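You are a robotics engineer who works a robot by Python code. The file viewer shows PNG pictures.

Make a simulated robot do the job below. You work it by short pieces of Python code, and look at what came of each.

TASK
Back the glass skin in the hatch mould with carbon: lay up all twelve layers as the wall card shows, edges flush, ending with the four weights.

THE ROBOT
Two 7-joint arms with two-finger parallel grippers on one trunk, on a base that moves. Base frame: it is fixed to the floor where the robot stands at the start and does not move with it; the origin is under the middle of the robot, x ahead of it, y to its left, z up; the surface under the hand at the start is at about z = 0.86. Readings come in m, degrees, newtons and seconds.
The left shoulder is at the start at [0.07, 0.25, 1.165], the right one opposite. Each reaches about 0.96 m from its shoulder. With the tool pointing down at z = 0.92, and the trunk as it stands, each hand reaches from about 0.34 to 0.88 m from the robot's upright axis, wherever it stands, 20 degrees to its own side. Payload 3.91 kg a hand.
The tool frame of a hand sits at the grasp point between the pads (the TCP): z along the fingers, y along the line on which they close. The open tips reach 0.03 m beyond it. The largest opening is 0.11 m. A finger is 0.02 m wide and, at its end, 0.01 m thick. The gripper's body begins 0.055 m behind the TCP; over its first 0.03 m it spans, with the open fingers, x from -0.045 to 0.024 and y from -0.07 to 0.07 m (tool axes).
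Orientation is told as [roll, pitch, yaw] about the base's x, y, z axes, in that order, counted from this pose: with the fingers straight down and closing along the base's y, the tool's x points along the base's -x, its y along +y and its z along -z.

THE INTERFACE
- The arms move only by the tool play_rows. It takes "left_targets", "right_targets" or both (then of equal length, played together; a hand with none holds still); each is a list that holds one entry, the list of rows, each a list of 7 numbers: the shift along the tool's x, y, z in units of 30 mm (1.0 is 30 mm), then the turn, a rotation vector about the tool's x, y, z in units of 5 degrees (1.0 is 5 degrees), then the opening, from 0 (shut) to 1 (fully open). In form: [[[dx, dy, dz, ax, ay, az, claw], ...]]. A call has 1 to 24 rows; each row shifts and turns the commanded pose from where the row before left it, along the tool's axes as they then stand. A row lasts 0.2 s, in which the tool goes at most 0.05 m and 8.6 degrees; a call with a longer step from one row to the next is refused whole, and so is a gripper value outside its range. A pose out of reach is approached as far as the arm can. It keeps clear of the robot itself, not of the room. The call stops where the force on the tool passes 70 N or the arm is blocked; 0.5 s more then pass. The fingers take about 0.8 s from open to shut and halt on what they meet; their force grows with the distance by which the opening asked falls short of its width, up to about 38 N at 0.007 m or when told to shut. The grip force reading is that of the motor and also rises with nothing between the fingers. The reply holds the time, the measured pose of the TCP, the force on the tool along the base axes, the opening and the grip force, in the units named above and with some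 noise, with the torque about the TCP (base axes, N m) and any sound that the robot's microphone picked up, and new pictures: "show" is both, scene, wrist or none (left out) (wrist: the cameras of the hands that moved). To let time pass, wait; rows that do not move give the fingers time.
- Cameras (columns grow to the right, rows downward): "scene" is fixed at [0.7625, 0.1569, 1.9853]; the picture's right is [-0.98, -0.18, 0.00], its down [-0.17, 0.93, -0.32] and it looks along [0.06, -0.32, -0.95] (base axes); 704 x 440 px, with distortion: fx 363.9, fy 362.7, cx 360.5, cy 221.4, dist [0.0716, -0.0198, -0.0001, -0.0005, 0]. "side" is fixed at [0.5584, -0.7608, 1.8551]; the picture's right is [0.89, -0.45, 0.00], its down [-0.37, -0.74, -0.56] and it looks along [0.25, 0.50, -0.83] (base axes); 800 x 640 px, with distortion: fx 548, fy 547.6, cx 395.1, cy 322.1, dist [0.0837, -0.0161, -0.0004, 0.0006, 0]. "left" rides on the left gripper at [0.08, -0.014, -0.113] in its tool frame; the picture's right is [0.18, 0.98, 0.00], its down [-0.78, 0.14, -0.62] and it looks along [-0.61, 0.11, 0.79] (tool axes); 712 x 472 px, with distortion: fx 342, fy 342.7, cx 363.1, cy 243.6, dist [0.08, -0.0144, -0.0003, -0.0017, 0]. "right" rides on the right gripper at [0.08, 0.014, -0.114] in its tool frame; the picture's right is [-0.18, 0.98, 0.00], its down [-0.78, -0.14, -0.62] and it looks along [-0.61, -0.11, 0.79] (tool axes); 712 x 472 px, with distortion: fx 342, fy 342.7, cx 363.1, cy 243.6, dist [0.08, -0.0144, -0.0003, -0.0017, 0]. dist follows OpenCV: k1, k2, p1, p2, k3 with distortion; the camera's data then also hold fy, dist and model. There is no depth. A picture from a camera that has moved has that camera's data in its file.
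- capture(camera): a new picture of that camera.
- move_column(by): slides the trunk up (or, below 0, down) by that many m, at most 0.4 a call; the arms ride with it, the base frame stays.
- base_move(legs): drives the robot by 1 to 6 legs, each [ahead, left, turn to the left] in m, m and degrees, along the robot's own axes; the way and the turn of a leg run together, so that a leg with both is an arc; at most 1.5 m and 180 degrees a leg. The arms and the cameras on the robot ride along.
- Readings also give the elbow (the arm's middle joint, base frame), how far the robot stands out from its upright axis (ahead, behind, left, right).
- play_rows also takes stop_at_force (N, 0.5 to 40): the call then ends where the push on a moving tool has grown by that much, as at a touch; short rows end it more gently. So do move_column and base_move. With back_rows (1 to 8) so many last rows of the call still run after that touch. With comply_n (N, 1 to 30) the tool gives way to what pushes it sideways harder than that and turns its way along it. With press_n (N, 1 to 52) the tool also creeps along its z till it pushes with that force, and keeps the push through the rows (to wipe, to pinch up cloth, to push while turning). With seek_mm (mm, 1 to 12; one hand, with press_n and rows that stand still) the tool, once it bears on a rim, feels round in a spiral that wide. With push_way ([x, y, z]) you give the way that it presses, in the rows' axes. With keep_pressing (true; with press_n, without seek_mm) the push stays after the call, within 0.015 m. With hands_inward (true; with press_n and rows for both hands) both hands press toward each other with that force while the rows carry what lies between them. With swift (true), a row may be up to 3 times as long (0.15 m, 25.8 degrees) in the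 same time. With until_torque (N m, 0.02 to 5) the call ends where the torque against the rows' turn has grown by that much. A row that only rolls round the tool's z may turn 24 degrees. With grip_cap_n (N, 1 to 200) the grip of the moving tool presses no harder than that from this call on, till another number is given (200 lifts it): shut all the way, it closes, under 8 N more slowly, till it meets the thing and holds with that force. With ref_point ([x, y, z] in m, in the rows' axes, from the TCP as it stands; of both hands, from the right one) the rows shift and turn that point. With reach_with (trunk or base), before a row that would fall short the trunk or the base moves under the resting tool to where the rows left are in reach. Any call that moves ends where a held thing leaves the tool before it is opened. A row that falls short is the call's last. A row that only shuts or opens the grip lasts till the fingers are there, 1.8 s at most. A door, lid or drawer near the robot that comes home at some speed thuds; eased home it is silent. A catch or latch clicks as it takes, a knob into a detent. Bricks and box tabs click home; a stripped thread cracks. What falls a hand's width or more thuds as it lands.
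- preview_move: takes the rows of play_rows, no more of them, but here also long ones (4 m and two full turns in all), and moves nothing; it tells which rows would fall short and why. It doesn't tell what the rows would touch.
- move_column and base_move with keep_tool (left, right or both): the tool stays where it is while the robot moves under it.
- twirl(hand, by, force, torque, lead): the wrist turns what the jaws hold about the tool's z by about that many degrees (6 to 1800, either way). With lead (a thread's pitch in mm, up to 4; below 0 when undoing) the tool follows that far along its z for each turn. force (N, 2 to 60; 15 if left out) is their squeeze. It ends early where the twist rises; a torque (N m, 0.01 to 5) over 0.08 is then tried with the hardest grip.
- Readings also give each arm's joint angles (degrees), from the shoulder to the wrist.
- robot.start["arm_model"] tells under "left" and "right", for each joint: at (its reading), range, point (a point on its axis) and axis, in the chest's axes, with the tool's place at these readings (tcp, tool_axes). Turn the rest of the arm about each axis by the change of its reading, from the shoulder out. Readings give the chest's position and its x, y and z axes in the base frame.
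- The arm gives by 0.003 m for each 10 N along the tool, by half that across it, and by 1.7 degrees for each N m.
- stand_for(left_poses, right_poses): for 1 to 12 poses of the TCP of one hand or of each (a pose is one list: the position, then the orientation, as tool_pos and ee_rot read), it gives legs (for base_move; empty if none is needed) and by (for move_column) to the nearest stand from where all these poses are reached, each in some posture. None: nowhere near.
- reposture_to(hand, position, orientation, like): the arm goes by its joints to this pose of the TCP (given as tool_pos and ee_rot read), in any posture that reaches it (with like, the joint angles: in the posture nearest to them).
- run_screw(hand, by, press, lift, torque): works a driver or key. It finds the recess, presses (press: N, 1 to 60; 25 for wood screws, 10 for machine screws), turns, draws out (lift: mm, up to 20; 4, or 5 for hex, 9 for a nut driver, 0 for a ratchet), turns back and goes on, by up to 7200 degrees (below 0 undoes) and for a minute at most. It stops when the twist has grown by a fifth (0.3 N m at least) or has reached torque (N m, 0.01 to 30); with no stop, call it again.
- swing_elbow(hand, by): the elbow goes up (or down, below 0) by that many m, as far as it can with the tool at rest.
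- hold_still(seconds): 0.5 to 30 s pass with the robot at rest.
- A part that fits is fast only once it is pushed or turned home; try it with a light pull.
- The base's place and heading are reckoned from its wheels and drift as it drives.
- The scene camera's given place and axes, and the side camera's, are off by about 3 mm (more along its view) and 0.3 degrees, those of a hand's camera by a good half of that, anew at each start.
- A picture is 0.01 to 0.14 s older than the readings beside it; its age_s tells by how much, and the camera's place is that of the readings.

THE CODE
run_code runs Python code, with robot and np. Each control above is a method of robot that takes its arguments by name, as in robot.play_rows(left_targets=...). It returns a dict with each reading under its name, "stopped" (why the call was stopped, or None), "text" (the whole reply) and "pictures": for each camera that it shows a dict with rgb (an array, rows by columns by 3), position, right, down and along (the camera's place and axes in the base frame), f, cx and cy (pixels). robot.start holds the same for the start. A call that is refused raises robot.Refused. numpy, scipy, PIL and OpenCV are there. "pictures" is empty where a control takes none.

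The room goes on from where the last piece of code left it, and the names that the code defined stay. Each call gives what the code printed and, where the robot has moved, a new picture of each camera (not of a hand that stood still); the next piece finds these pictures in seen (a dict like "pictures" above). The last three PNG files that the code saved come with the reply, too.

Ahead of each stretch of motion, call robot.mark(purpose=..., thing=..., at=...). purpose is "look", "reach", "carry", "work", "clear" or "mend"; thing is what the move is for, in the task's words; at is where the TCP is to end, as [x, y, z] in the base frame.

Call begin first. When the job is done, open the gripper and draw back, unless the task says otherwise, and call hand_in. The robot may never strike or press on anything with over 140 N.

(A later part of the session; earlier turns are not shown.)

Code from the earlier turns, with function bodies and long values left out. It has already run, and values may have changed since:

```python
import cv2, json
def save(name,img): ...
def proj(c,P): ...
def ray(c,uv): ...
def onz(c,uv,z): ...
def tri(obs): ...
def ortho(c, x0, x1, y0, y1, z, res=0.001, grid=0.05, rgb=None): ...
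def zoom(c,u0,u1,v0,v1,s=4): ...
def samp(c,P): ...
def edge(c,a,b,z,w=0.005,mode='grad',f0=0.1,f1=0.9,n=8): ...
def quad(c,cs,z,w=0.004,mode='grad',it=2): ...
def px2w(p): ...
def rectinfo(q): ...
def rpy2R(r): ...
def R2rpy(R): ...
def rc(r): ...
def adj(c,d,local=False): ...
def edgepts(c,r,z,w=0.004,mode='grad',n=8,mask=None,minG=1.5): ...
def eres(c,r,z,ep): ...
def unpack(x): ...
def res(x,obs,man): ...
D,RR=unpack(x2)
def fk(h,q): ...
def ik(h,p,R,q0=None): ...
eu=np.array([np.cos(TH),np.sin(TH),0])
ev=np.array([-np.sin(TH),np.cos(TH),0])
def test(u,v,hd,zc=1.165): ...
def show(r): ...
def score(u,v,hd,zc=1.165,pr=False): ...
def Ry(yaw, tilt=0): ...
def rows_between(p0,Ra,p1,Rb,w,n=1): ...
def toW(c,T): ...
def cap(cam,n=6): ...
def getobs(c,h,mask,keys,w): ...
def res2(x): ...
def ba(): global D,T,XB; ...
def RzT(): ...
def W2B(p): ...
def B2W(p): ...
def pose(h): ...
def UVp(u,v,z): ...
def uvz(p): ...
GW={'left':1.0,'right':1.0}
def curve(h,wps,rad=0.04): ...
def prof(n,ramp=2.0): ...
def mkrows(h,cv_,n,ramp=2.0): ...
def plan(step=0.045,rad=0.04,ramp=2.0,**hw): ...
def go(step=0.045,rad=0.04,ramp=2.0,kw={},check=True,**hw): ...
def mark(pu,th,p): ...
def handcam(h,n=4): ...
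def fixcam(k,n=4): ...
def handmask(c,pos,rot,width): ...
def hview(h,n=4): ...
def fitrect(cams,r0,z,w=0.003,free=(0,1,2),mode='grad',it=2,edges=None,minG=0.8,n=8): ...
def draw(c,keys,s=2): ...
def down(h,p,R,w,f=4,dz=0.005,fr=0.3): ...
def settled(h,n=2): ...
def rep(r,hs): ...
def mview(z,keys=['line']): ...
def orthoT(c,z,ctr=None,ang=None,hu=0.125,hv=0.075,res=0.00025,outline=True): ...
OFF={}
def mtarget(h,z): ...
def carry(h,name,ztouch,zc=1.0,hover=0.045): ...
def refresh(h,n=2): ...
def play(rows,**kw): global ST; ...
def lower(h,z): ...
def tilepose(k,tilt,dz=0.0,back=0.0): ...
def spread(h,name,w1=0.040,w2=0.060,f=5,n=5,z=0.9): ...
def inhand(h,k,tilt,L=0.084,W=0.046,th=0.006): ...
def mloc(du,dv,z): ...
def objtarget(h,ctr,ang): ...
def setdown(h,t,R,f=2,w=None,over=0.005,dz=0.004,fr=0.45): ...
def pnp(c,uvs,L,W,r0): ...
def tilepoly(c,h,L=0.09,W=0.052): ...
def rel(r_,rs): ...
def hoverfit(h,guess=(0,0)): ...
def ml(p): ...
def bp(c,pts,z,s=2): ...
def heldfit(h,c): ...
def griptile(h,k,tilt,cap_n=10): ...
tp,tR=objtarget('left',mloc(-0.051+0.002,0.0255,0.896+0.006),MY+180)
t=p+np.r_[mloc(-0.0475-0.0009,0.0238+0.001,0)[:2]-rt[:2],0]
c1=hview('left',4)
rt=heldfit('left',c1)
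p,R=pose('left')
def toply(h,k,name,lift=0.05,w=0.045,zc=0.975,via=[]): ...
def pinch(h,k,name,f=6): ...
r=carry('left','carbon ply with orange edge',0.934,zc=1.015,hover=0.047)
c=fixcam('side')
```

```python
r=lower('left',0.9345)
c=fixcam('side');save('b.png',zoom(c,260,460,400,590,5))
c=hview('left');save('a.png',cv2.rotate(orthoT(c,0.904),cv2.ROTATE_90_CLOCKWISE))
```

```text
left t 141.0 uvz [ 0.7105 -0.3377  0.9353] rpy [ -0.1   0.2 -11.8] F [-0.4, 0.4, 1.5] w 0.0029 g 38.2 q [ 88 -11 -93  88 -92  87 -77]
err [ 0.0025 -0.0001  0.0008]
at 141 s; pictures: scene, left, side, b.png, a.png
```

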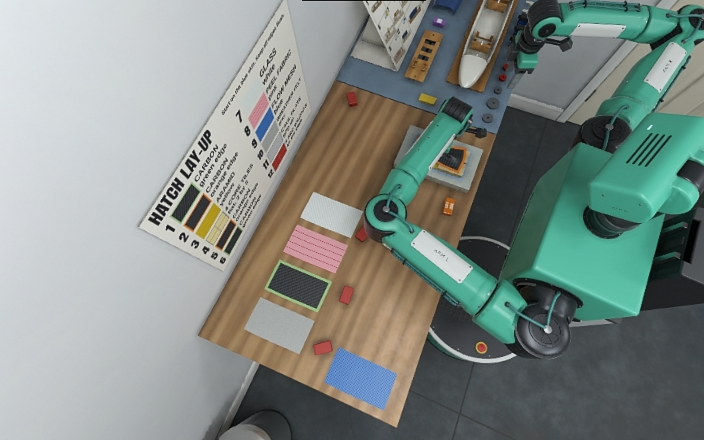

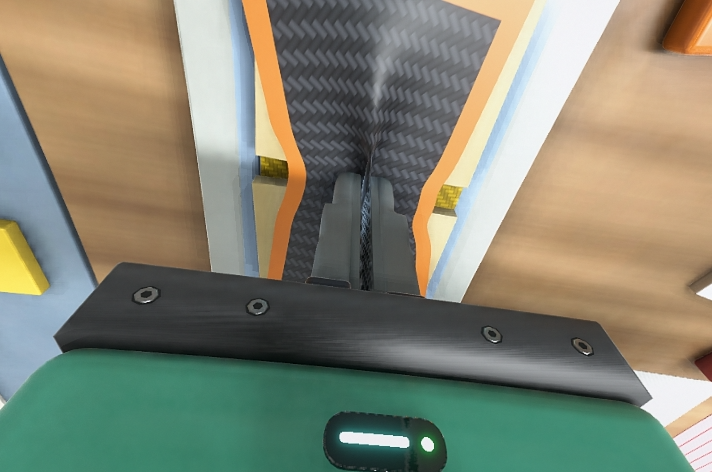

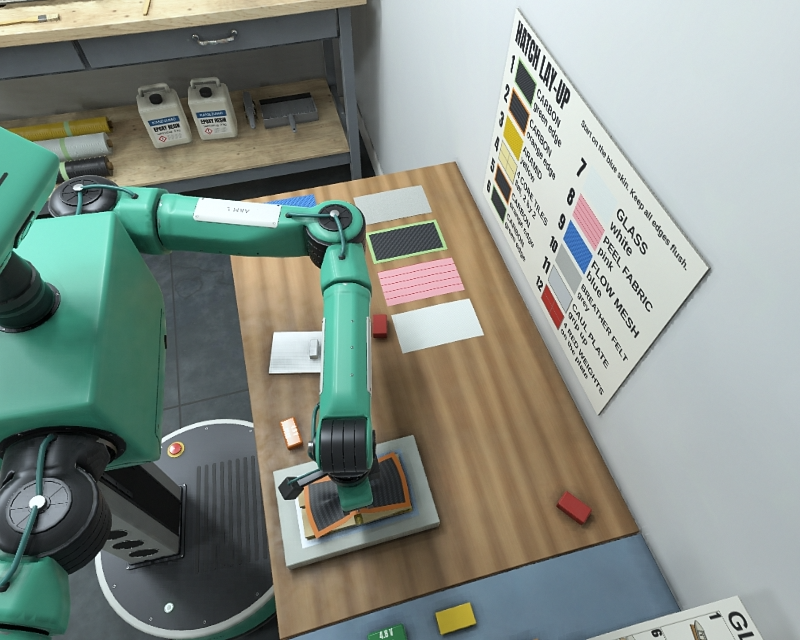

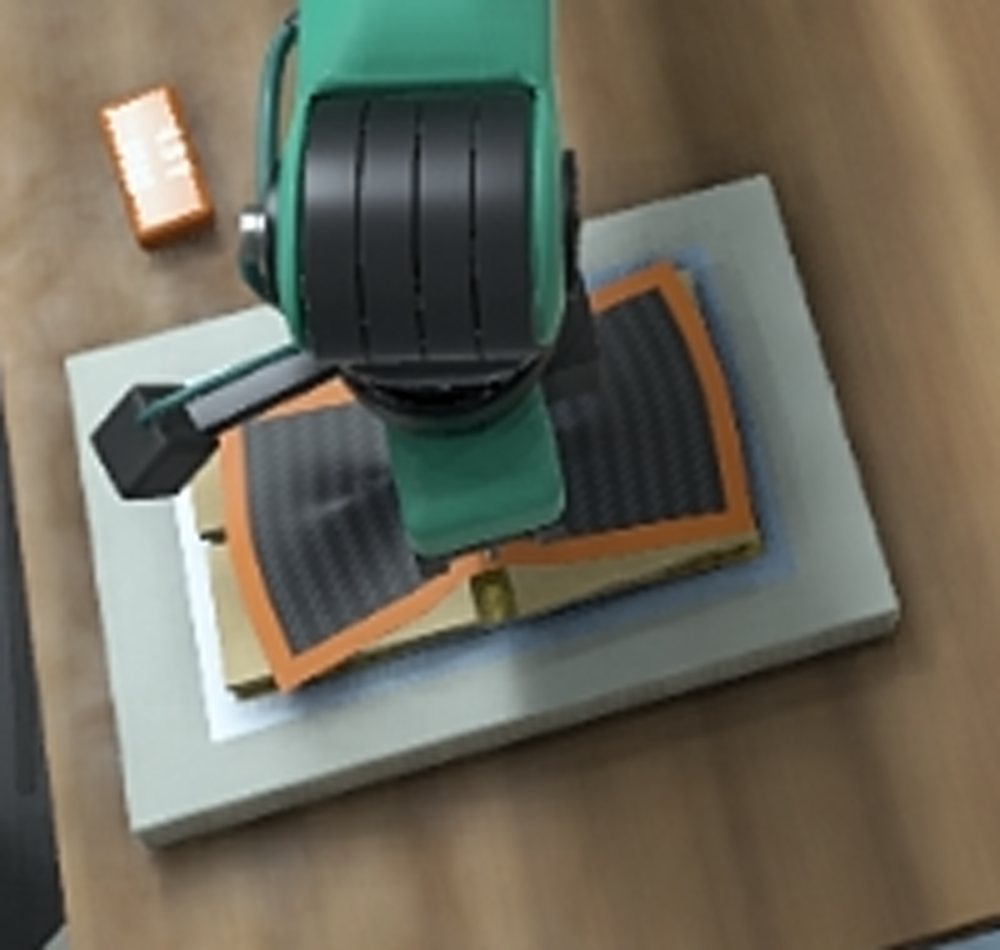

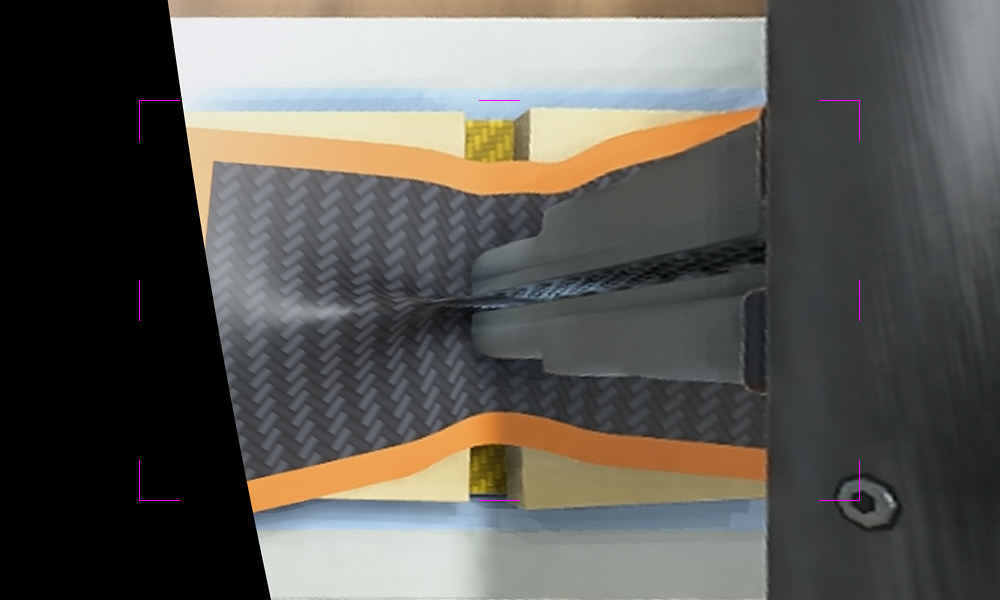

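```python
a=fixcam('side',8);b=fixcam('scene',8)
save('a.png',np.vstack([cv2.rotate(orthoT(x,0.904),cv2.ROTATE_90_CLOCKWISE) for x in(a,b)]))
z=lambda pts:[(260+(u+0.5)/5-0.5,400+(v+0.5)/5-0.5) for u,v in pts]
print(ml(onz(a,z([(289,690),(757,533),(672,261)]),0.904)))
print('ply1 at touch',ml(onz(a,z([(262,691),(737,555),(676,278)]),0.8925)))
print('ply2 at touch',ml(onz(a,z([(252,697),(735,569),(672,290)]),0.894)))
```

```text
[[-0.072  -0.0541]
 [ 0.0889 -0.0467]
 [ 0.0857  0.0518]]
ply1 at touch [[-0.0815 -0.0492]
 [ 0.0815 -0.0489]
 [ 0.0865  0.0494]]
ply2 at touch [[-0.0849 -0.0505]
 [ 0.0794 -0.0535]
 [ 0.0838  0.045 ]]
at 141 s; pictures: a.png
```

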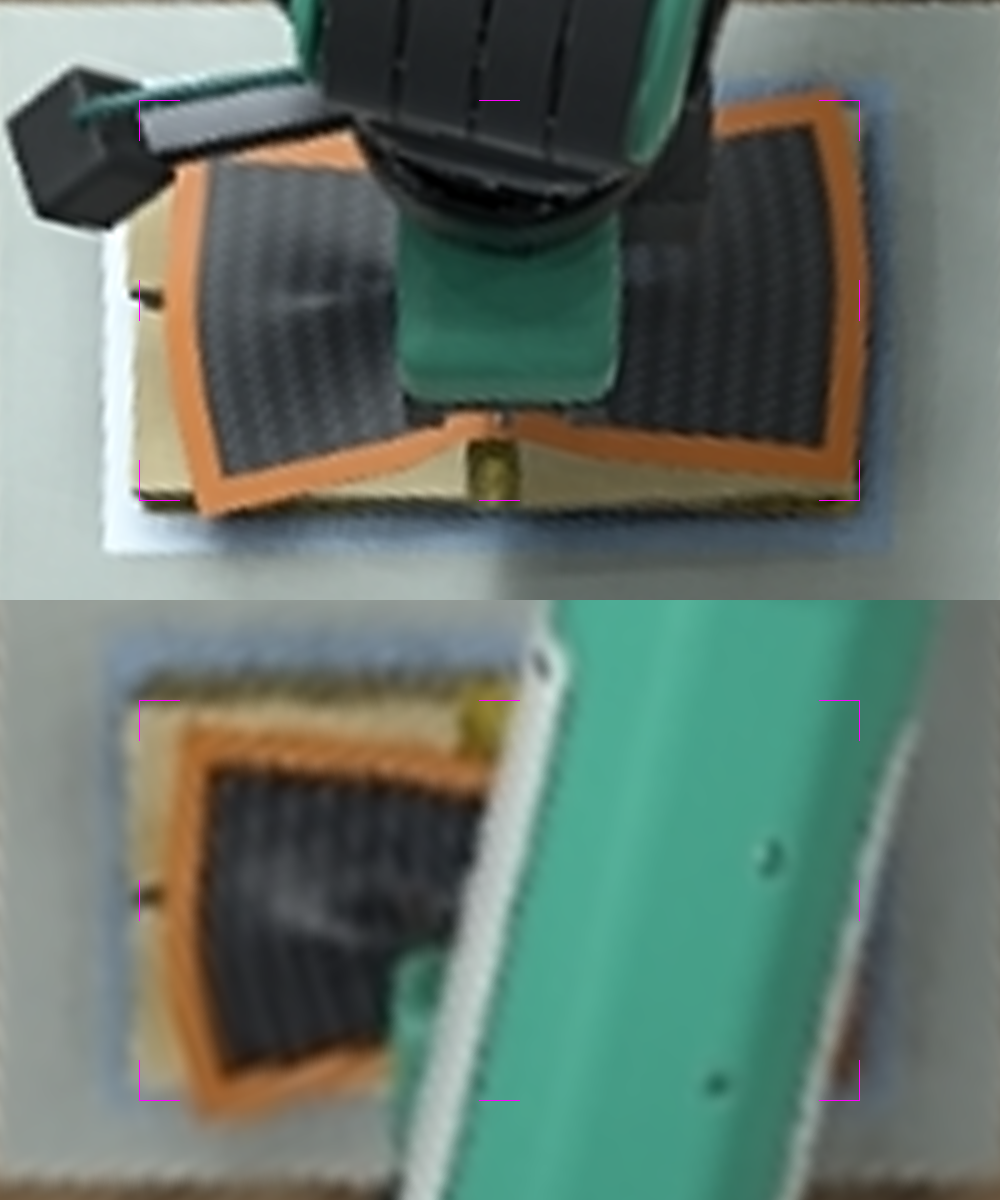

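```python
p,R=pose('left')
t=p-0.0052*eu+0.001*ev;t[2]=0.9355;Rt=Ry(R2rpy(R)[2]-2.6)
mark('carry','carbon ply with orange edge',t)
r=go(step=0.009,rad=0.004,ramp=1.0,left=[(p+[0,0,0.012],R,0),(t+[0,0,0.018],Rt,0),(t,Rt,0)]);print(uvz(pose('left')[0]-t))
a,b=mview(0.904)
```

```text
left t 142.4 uvz [ 0.7049 -0.3385  0.9362] rpy [  0.2  -0.2 -14.3] F [-0.7, -0.5, 1.9] w 0.0029 g 38.2 q [ 88 -11 -93  89 -92  87 -78]
[-0.0004 -0.0018  0.0007]
at 142 s; pictures: scene, left, side, m.png
```

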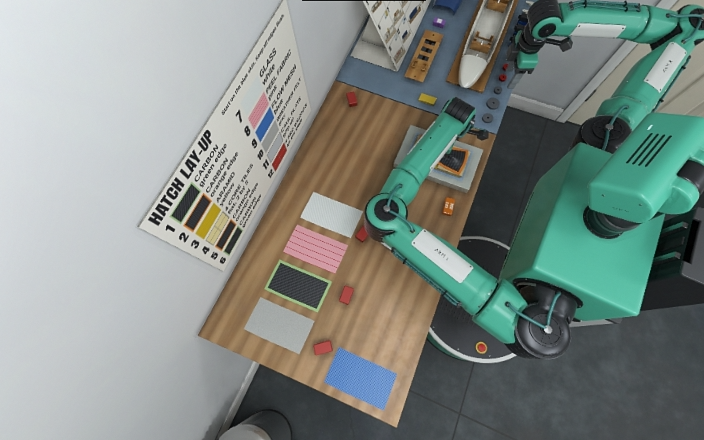

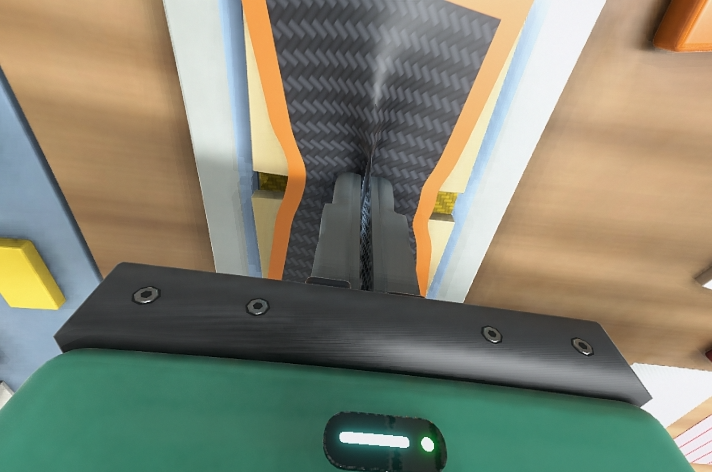

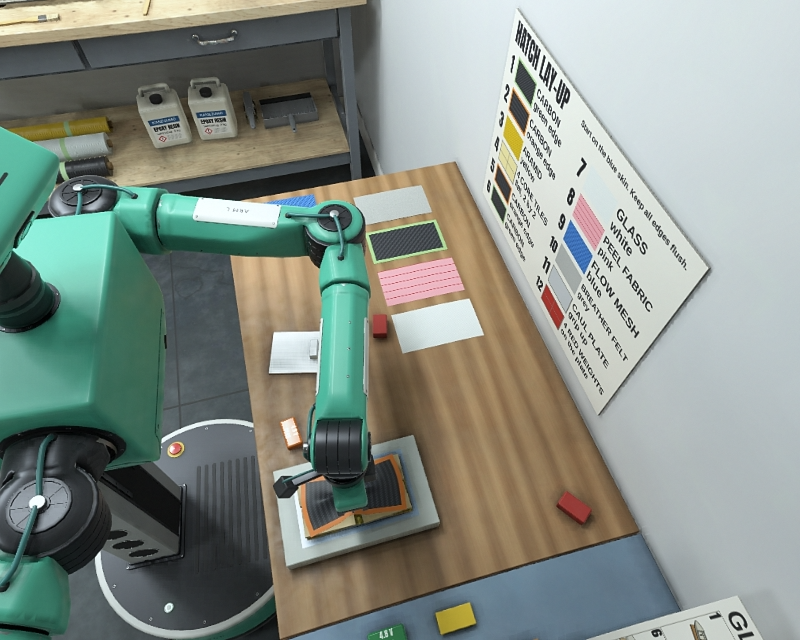

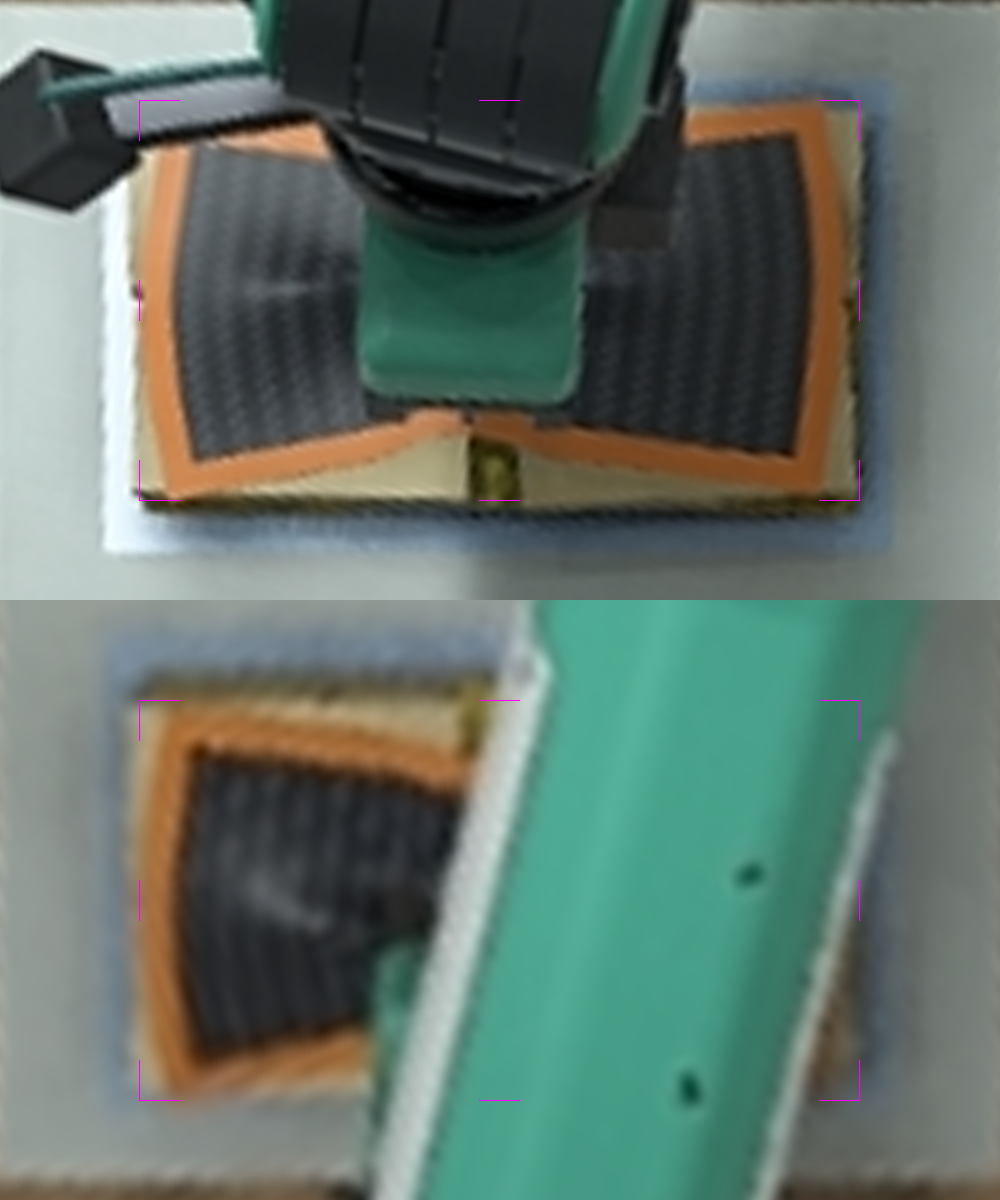

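```python
mark('clear','carbon ply with orange edge',pose('left')[0]+[0,0,0.001])
r=play({'left':[[0,0,-0.001/0.03,0,0,0,0],[0,0,0,0,0,0,0.045/0.11]]})
a,b=mview(0.904)
c=hview('left');save('a.png',cv2.rotate(orthoT(c,0.904),cv2.ROTATE_90_CLOCKWISE))
```

```text
left t 143.3 uvz [ 0.7048 -0.3382  0.9358] rpy [  0.3  -0.1 -14.3] F [0.7, 0.7, 0.0] w 0.0444 g 0.1 q [ 88 -11 -93  89 -92  87 -78]
at 143 s; pictures: scene, left, side, m.png, a.png
```

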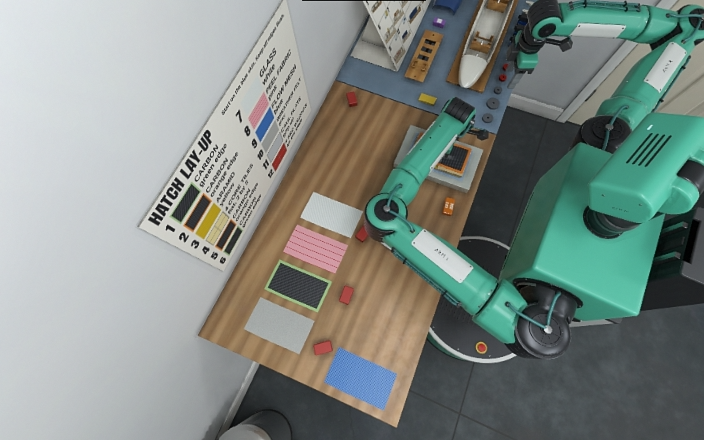

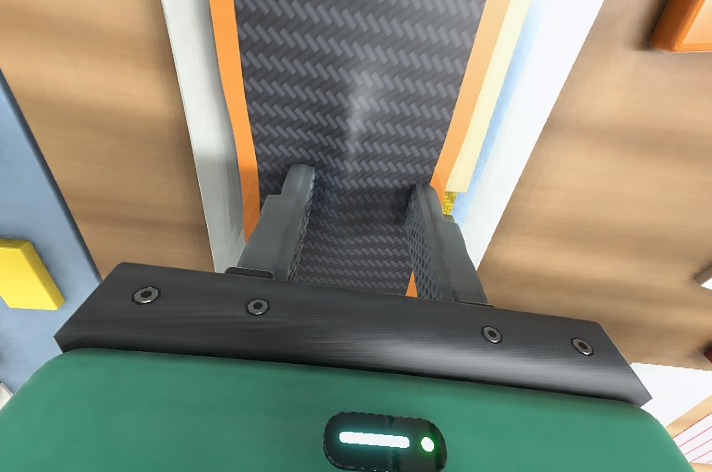

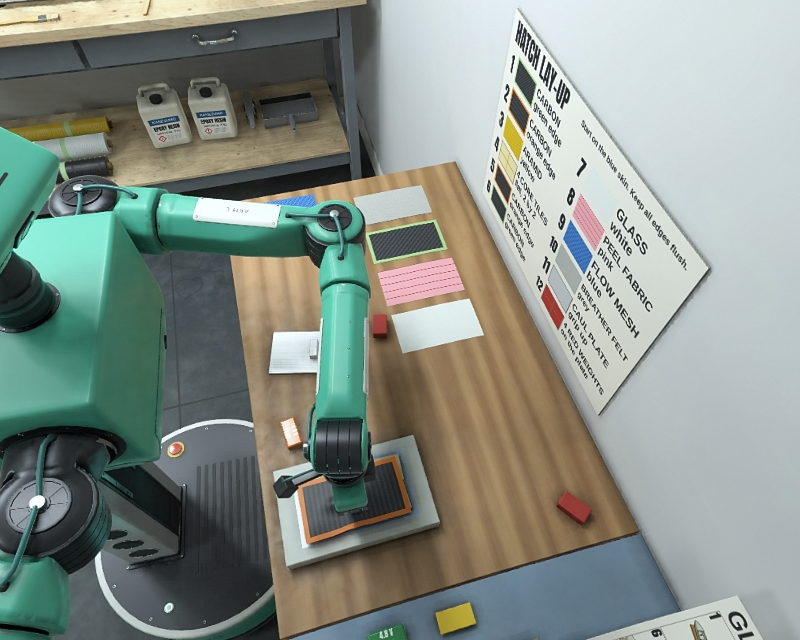

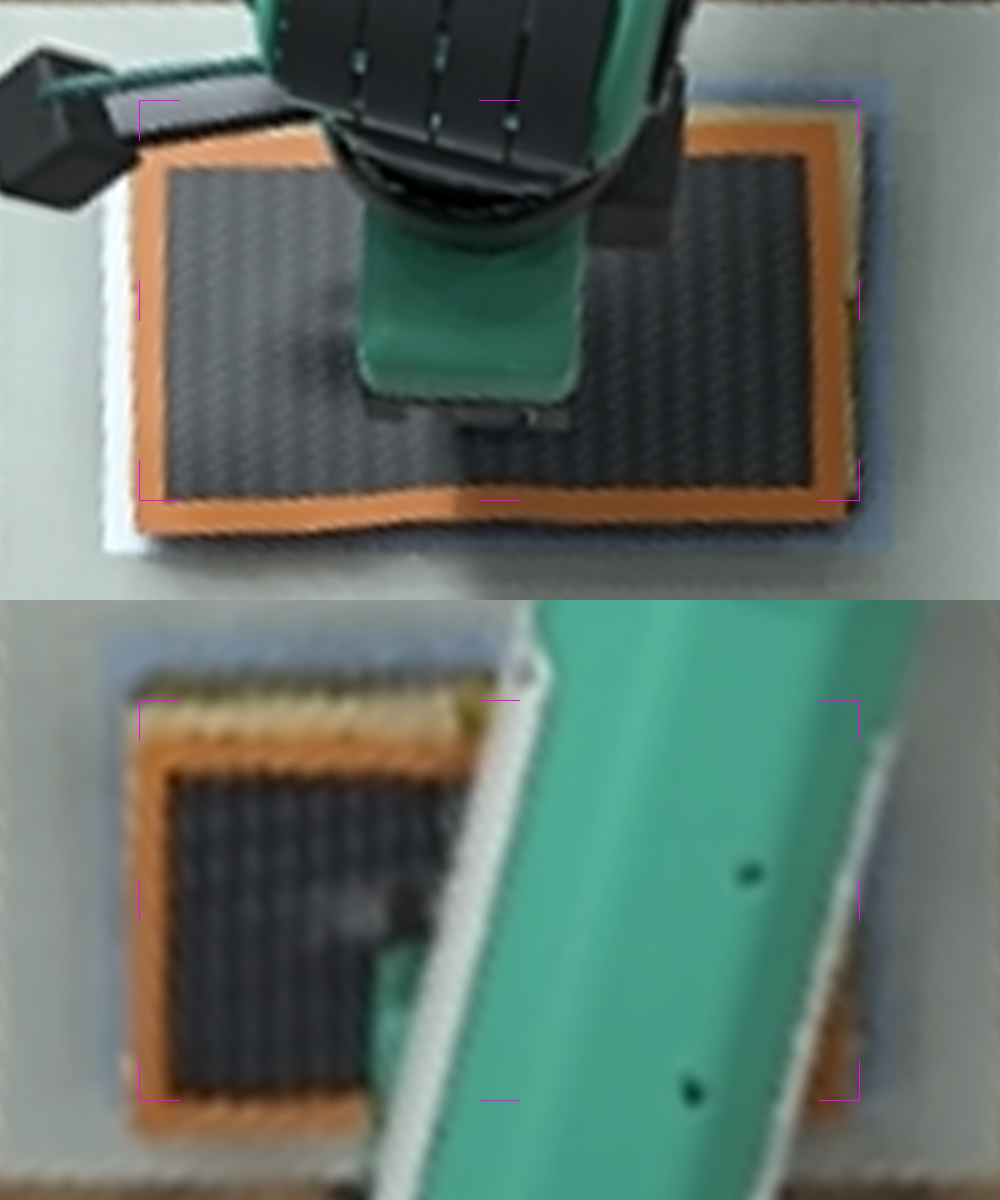

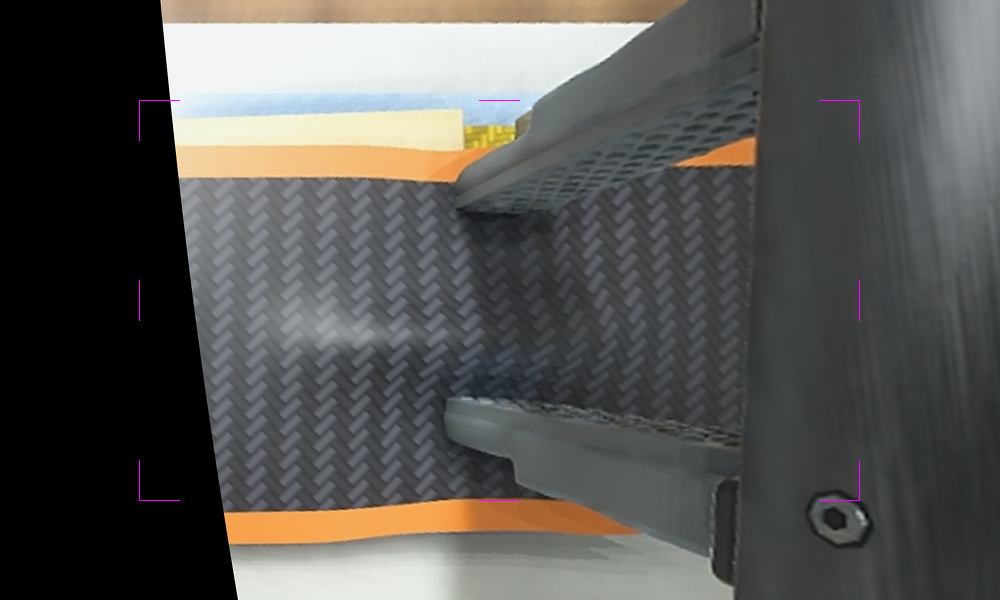

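```python
def slide(h,d,dyaw,f,hold=4,n=2):
    p,R=pose(h);dt=R.T@d/0.03/n;w=GW[h]
    return play({h:[[0,0,0,0,0,0,w]]*hold+[[float(dt[0]),float(dt[1]),0,0,0,float(-dyaw/5/n),w]]*n},press_n=f)
mark('mend','carbon ply with orange edge',pose('left')[0]+0.007*ev+0.0025*eu)
r=slide('left',0.0035*ev+0.0012*eu,-0.5,2,hold=5)
a,b=mview(0.904)
c=hview('left');save('a.png',cv2.rotate(orthoT(c,0.904),cv2.ROTATE_90_CLOCKWISE))
```

```text
left t 145.0 uvz [ 0.7057 -0.3339  0.9354] rpy [  0.3  -0.1 -14.8] F [-1.1, -1.3, 1.5] w 0.0444 g 0.3 q [ 88 -10 -93  90 -92  87 -79]
at 145 s; pictures: scene, side, m.png, a.png
```

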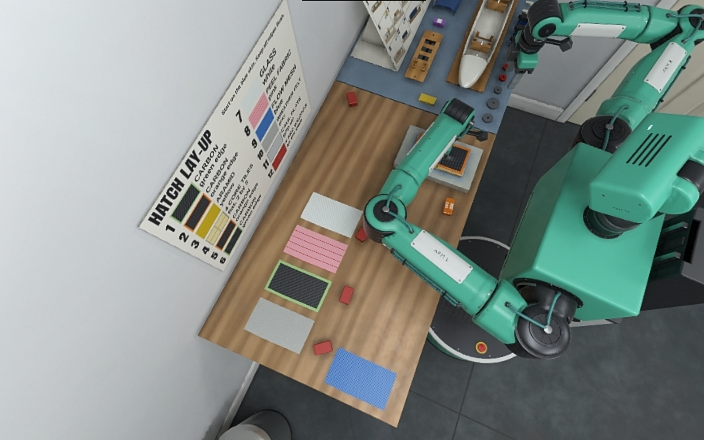

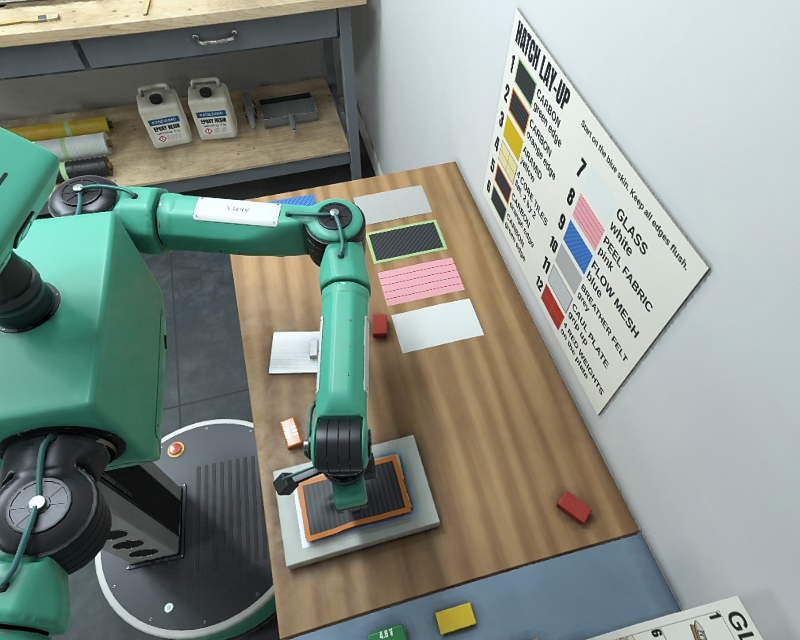

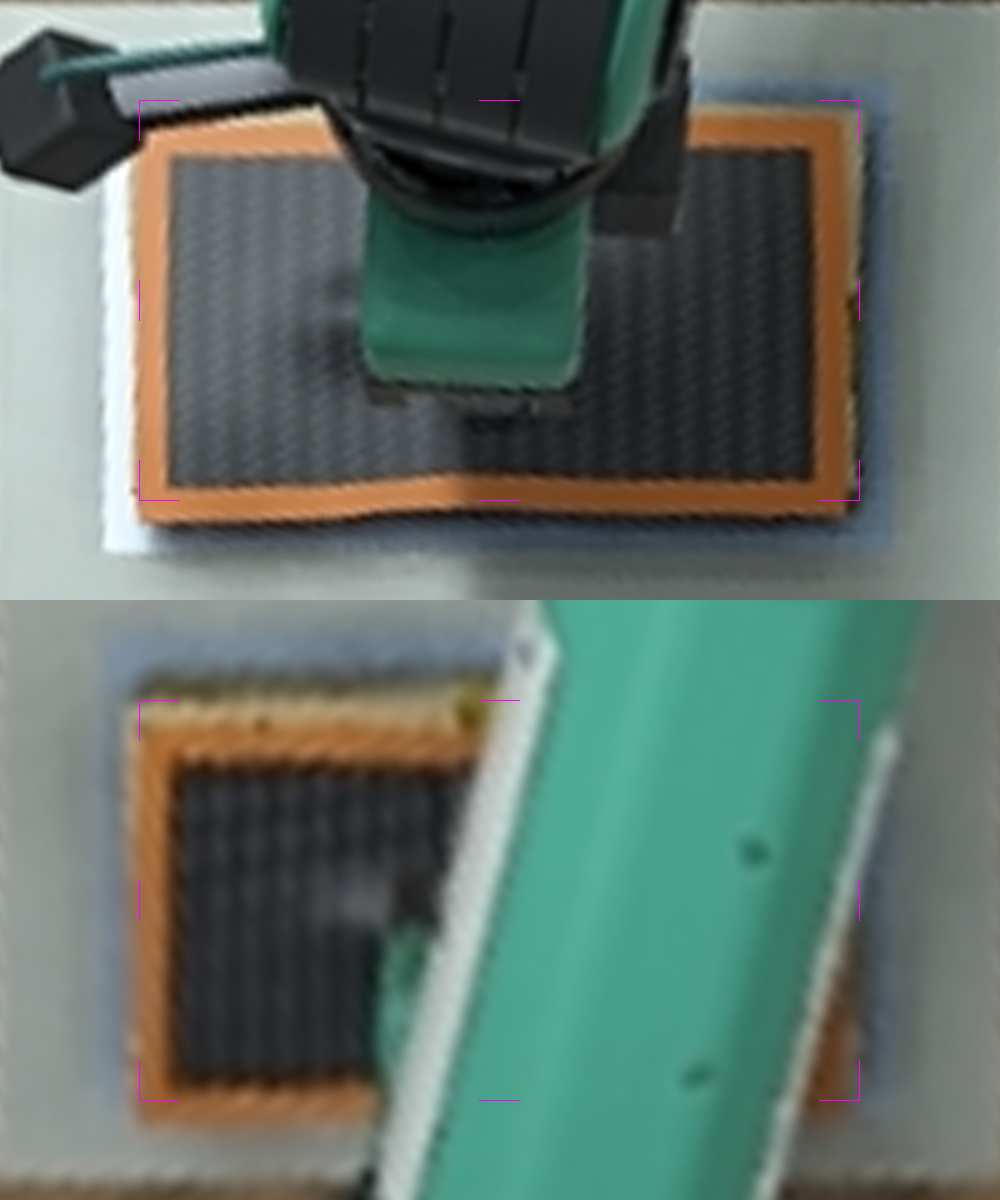

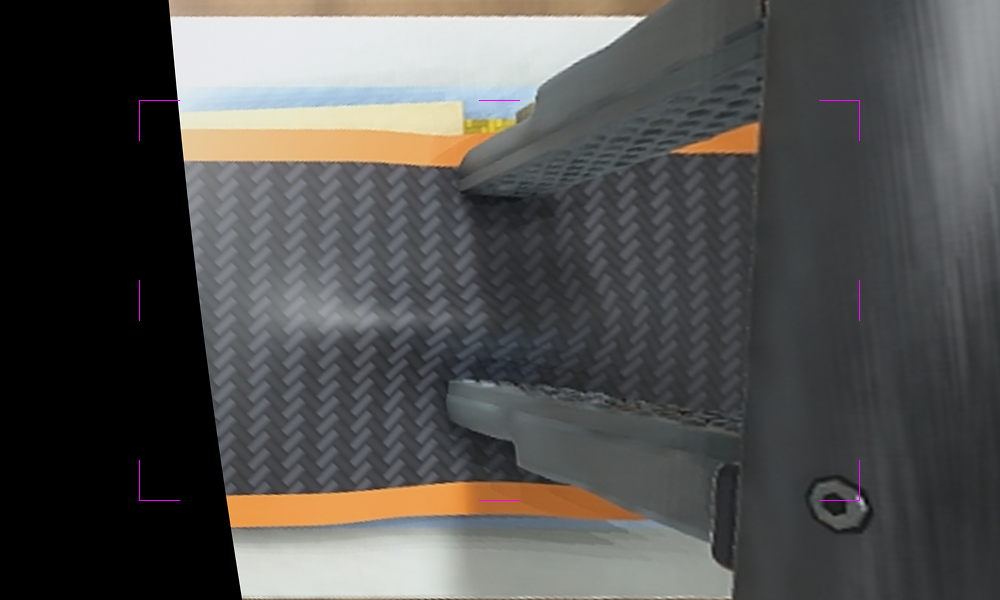

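```python
r=slide('left',0.0052*ev+0.0013*eu,-0.5,2,hold=3,n=3)
a,b=mview(0.904)
c=hview('left');save('a.png',cv2.rotate(orthoT(c,0.904),cv2.ROTATE_90_CLOCKWISE))
```

```text
left t 146.6 uvz [ 0.7081 -0.3286  0.9348] rpy [  0.2   0.  -15.4] F [-0.1, -0.7, 2.2] w 0.0444 g 0.3 q [ 88 -10 -94  90 -92  87 -80]
at 147 s; pictures: scene, left, side, m.png, a.png
```

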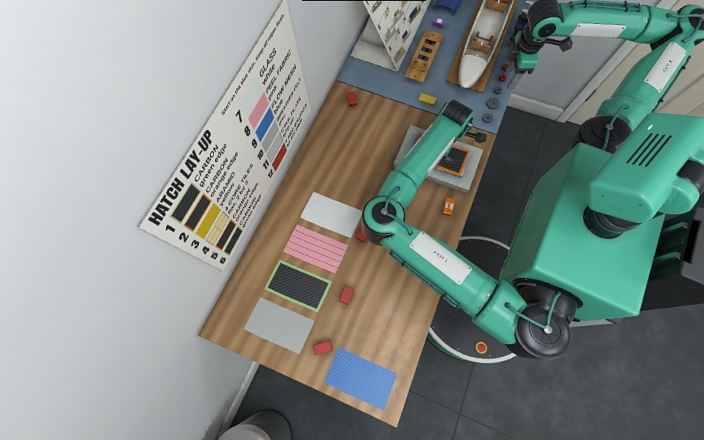

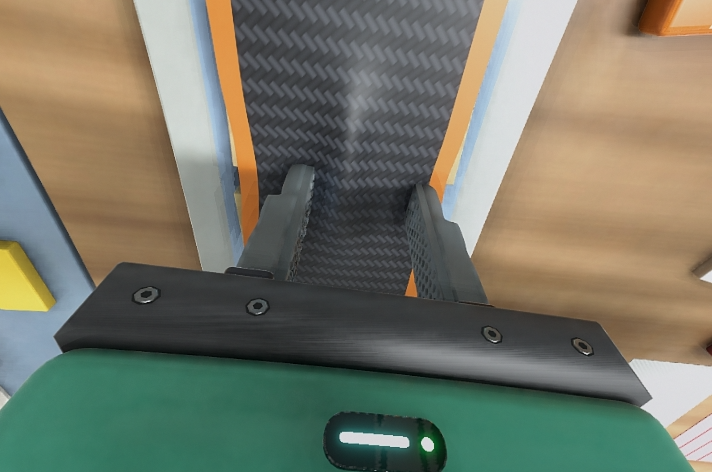

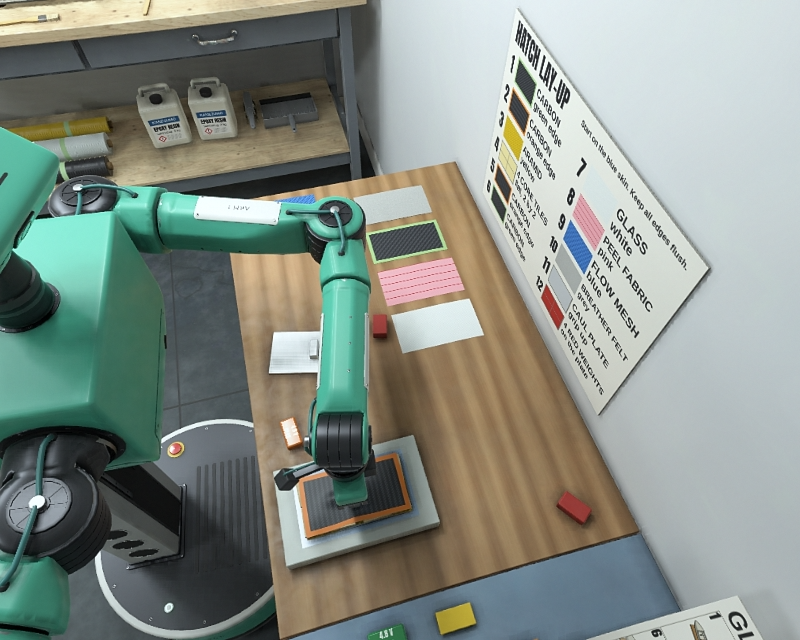

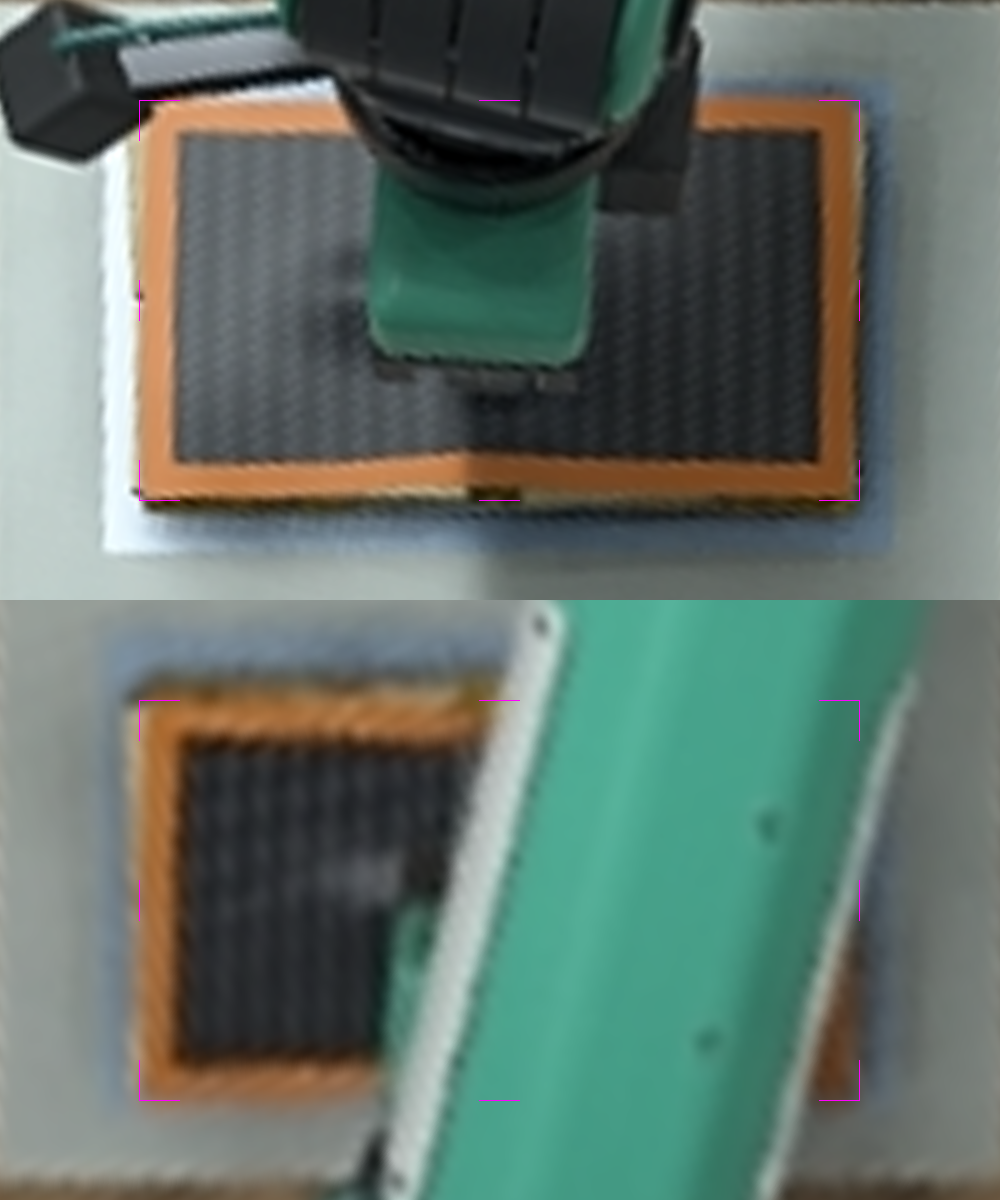

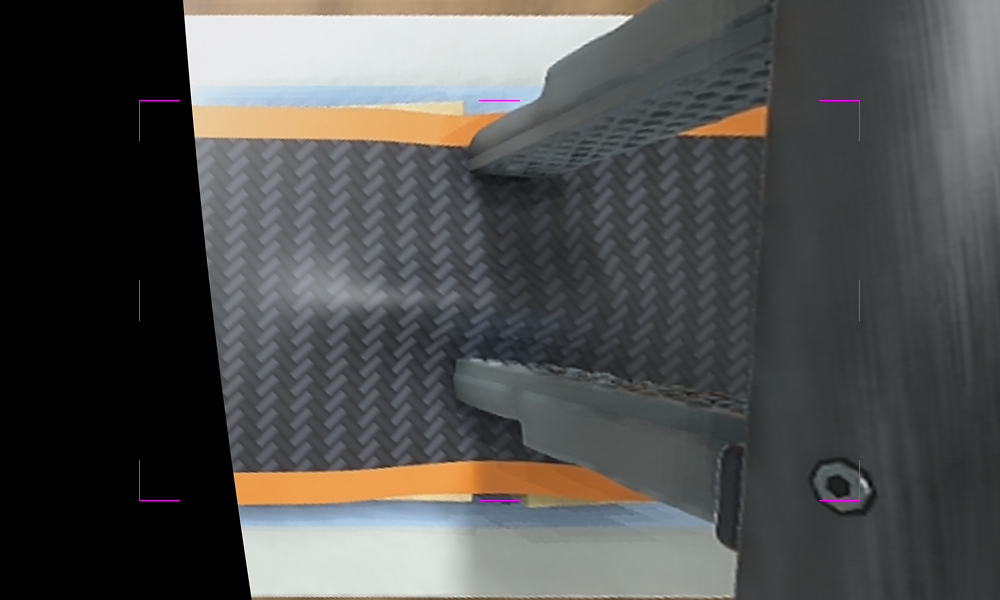

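```python
r=toply('left','greenB','carbon ply with green edge',lift=0.04,w=GW['left']*0.11)
a,b=mview(0.904)
r=pinch('left','greenB','carbon ply with green edge')
save('a.png',cap('left',1)['rgb'])
assert 0.0015<r['left_width']<0.006
r=carry('left','carbon ply with green edge',0.936,zc=1.018,hover=0.047);print(uvz(mtarget('left',0)[0]))
c=fixcam('side');save('b.png',zoom(c,260,460,400,590,5))
```

```text
left t 150.8 uvz [0.9552 0.235  0.8939] rpy [  0.1  -0.1 -12.1] F [0.4, -0.2, -0.1] w 0.0444 g 0.1 q [  84   55  -93   90  -94   82 -141]
ply c=(0.9836,0.0255) ang=-11.4 L=0.1801 W=0.0995 z=0.8628 0.07 [[0, 3, 0, 4]] vs c=(0.9835,0.0250) ang=-12.2 L=0.1801 W=0.0995 z=0.8628 tcp-ply [-0.0007  0.0027  0.    ]
left t 153.6 uvz [0.9549 0.2348 0.8923] rpy [ -0.1  -0.2 -12.1] F [-0.1, 0.4, 5.2] w 0.0027 g 38.3 q [  84   55  -92   89  -94   82 -142]
offset [-0.0011  0.0025  0.0455]
left t 158.5 uvz [ 0.7075 -0.3337  0.982 ] rpy [  0.3   0.  -11.6] F [0.1, -0.3, 0.4] w 0.0027 g 38.3 q [ 92 -10 -90  89 -88  89 -76]
[ 0.7069 -0.3343  0.    ]
at 159 s; pictures: scene, left, side, m.png, a.png, b.png
```

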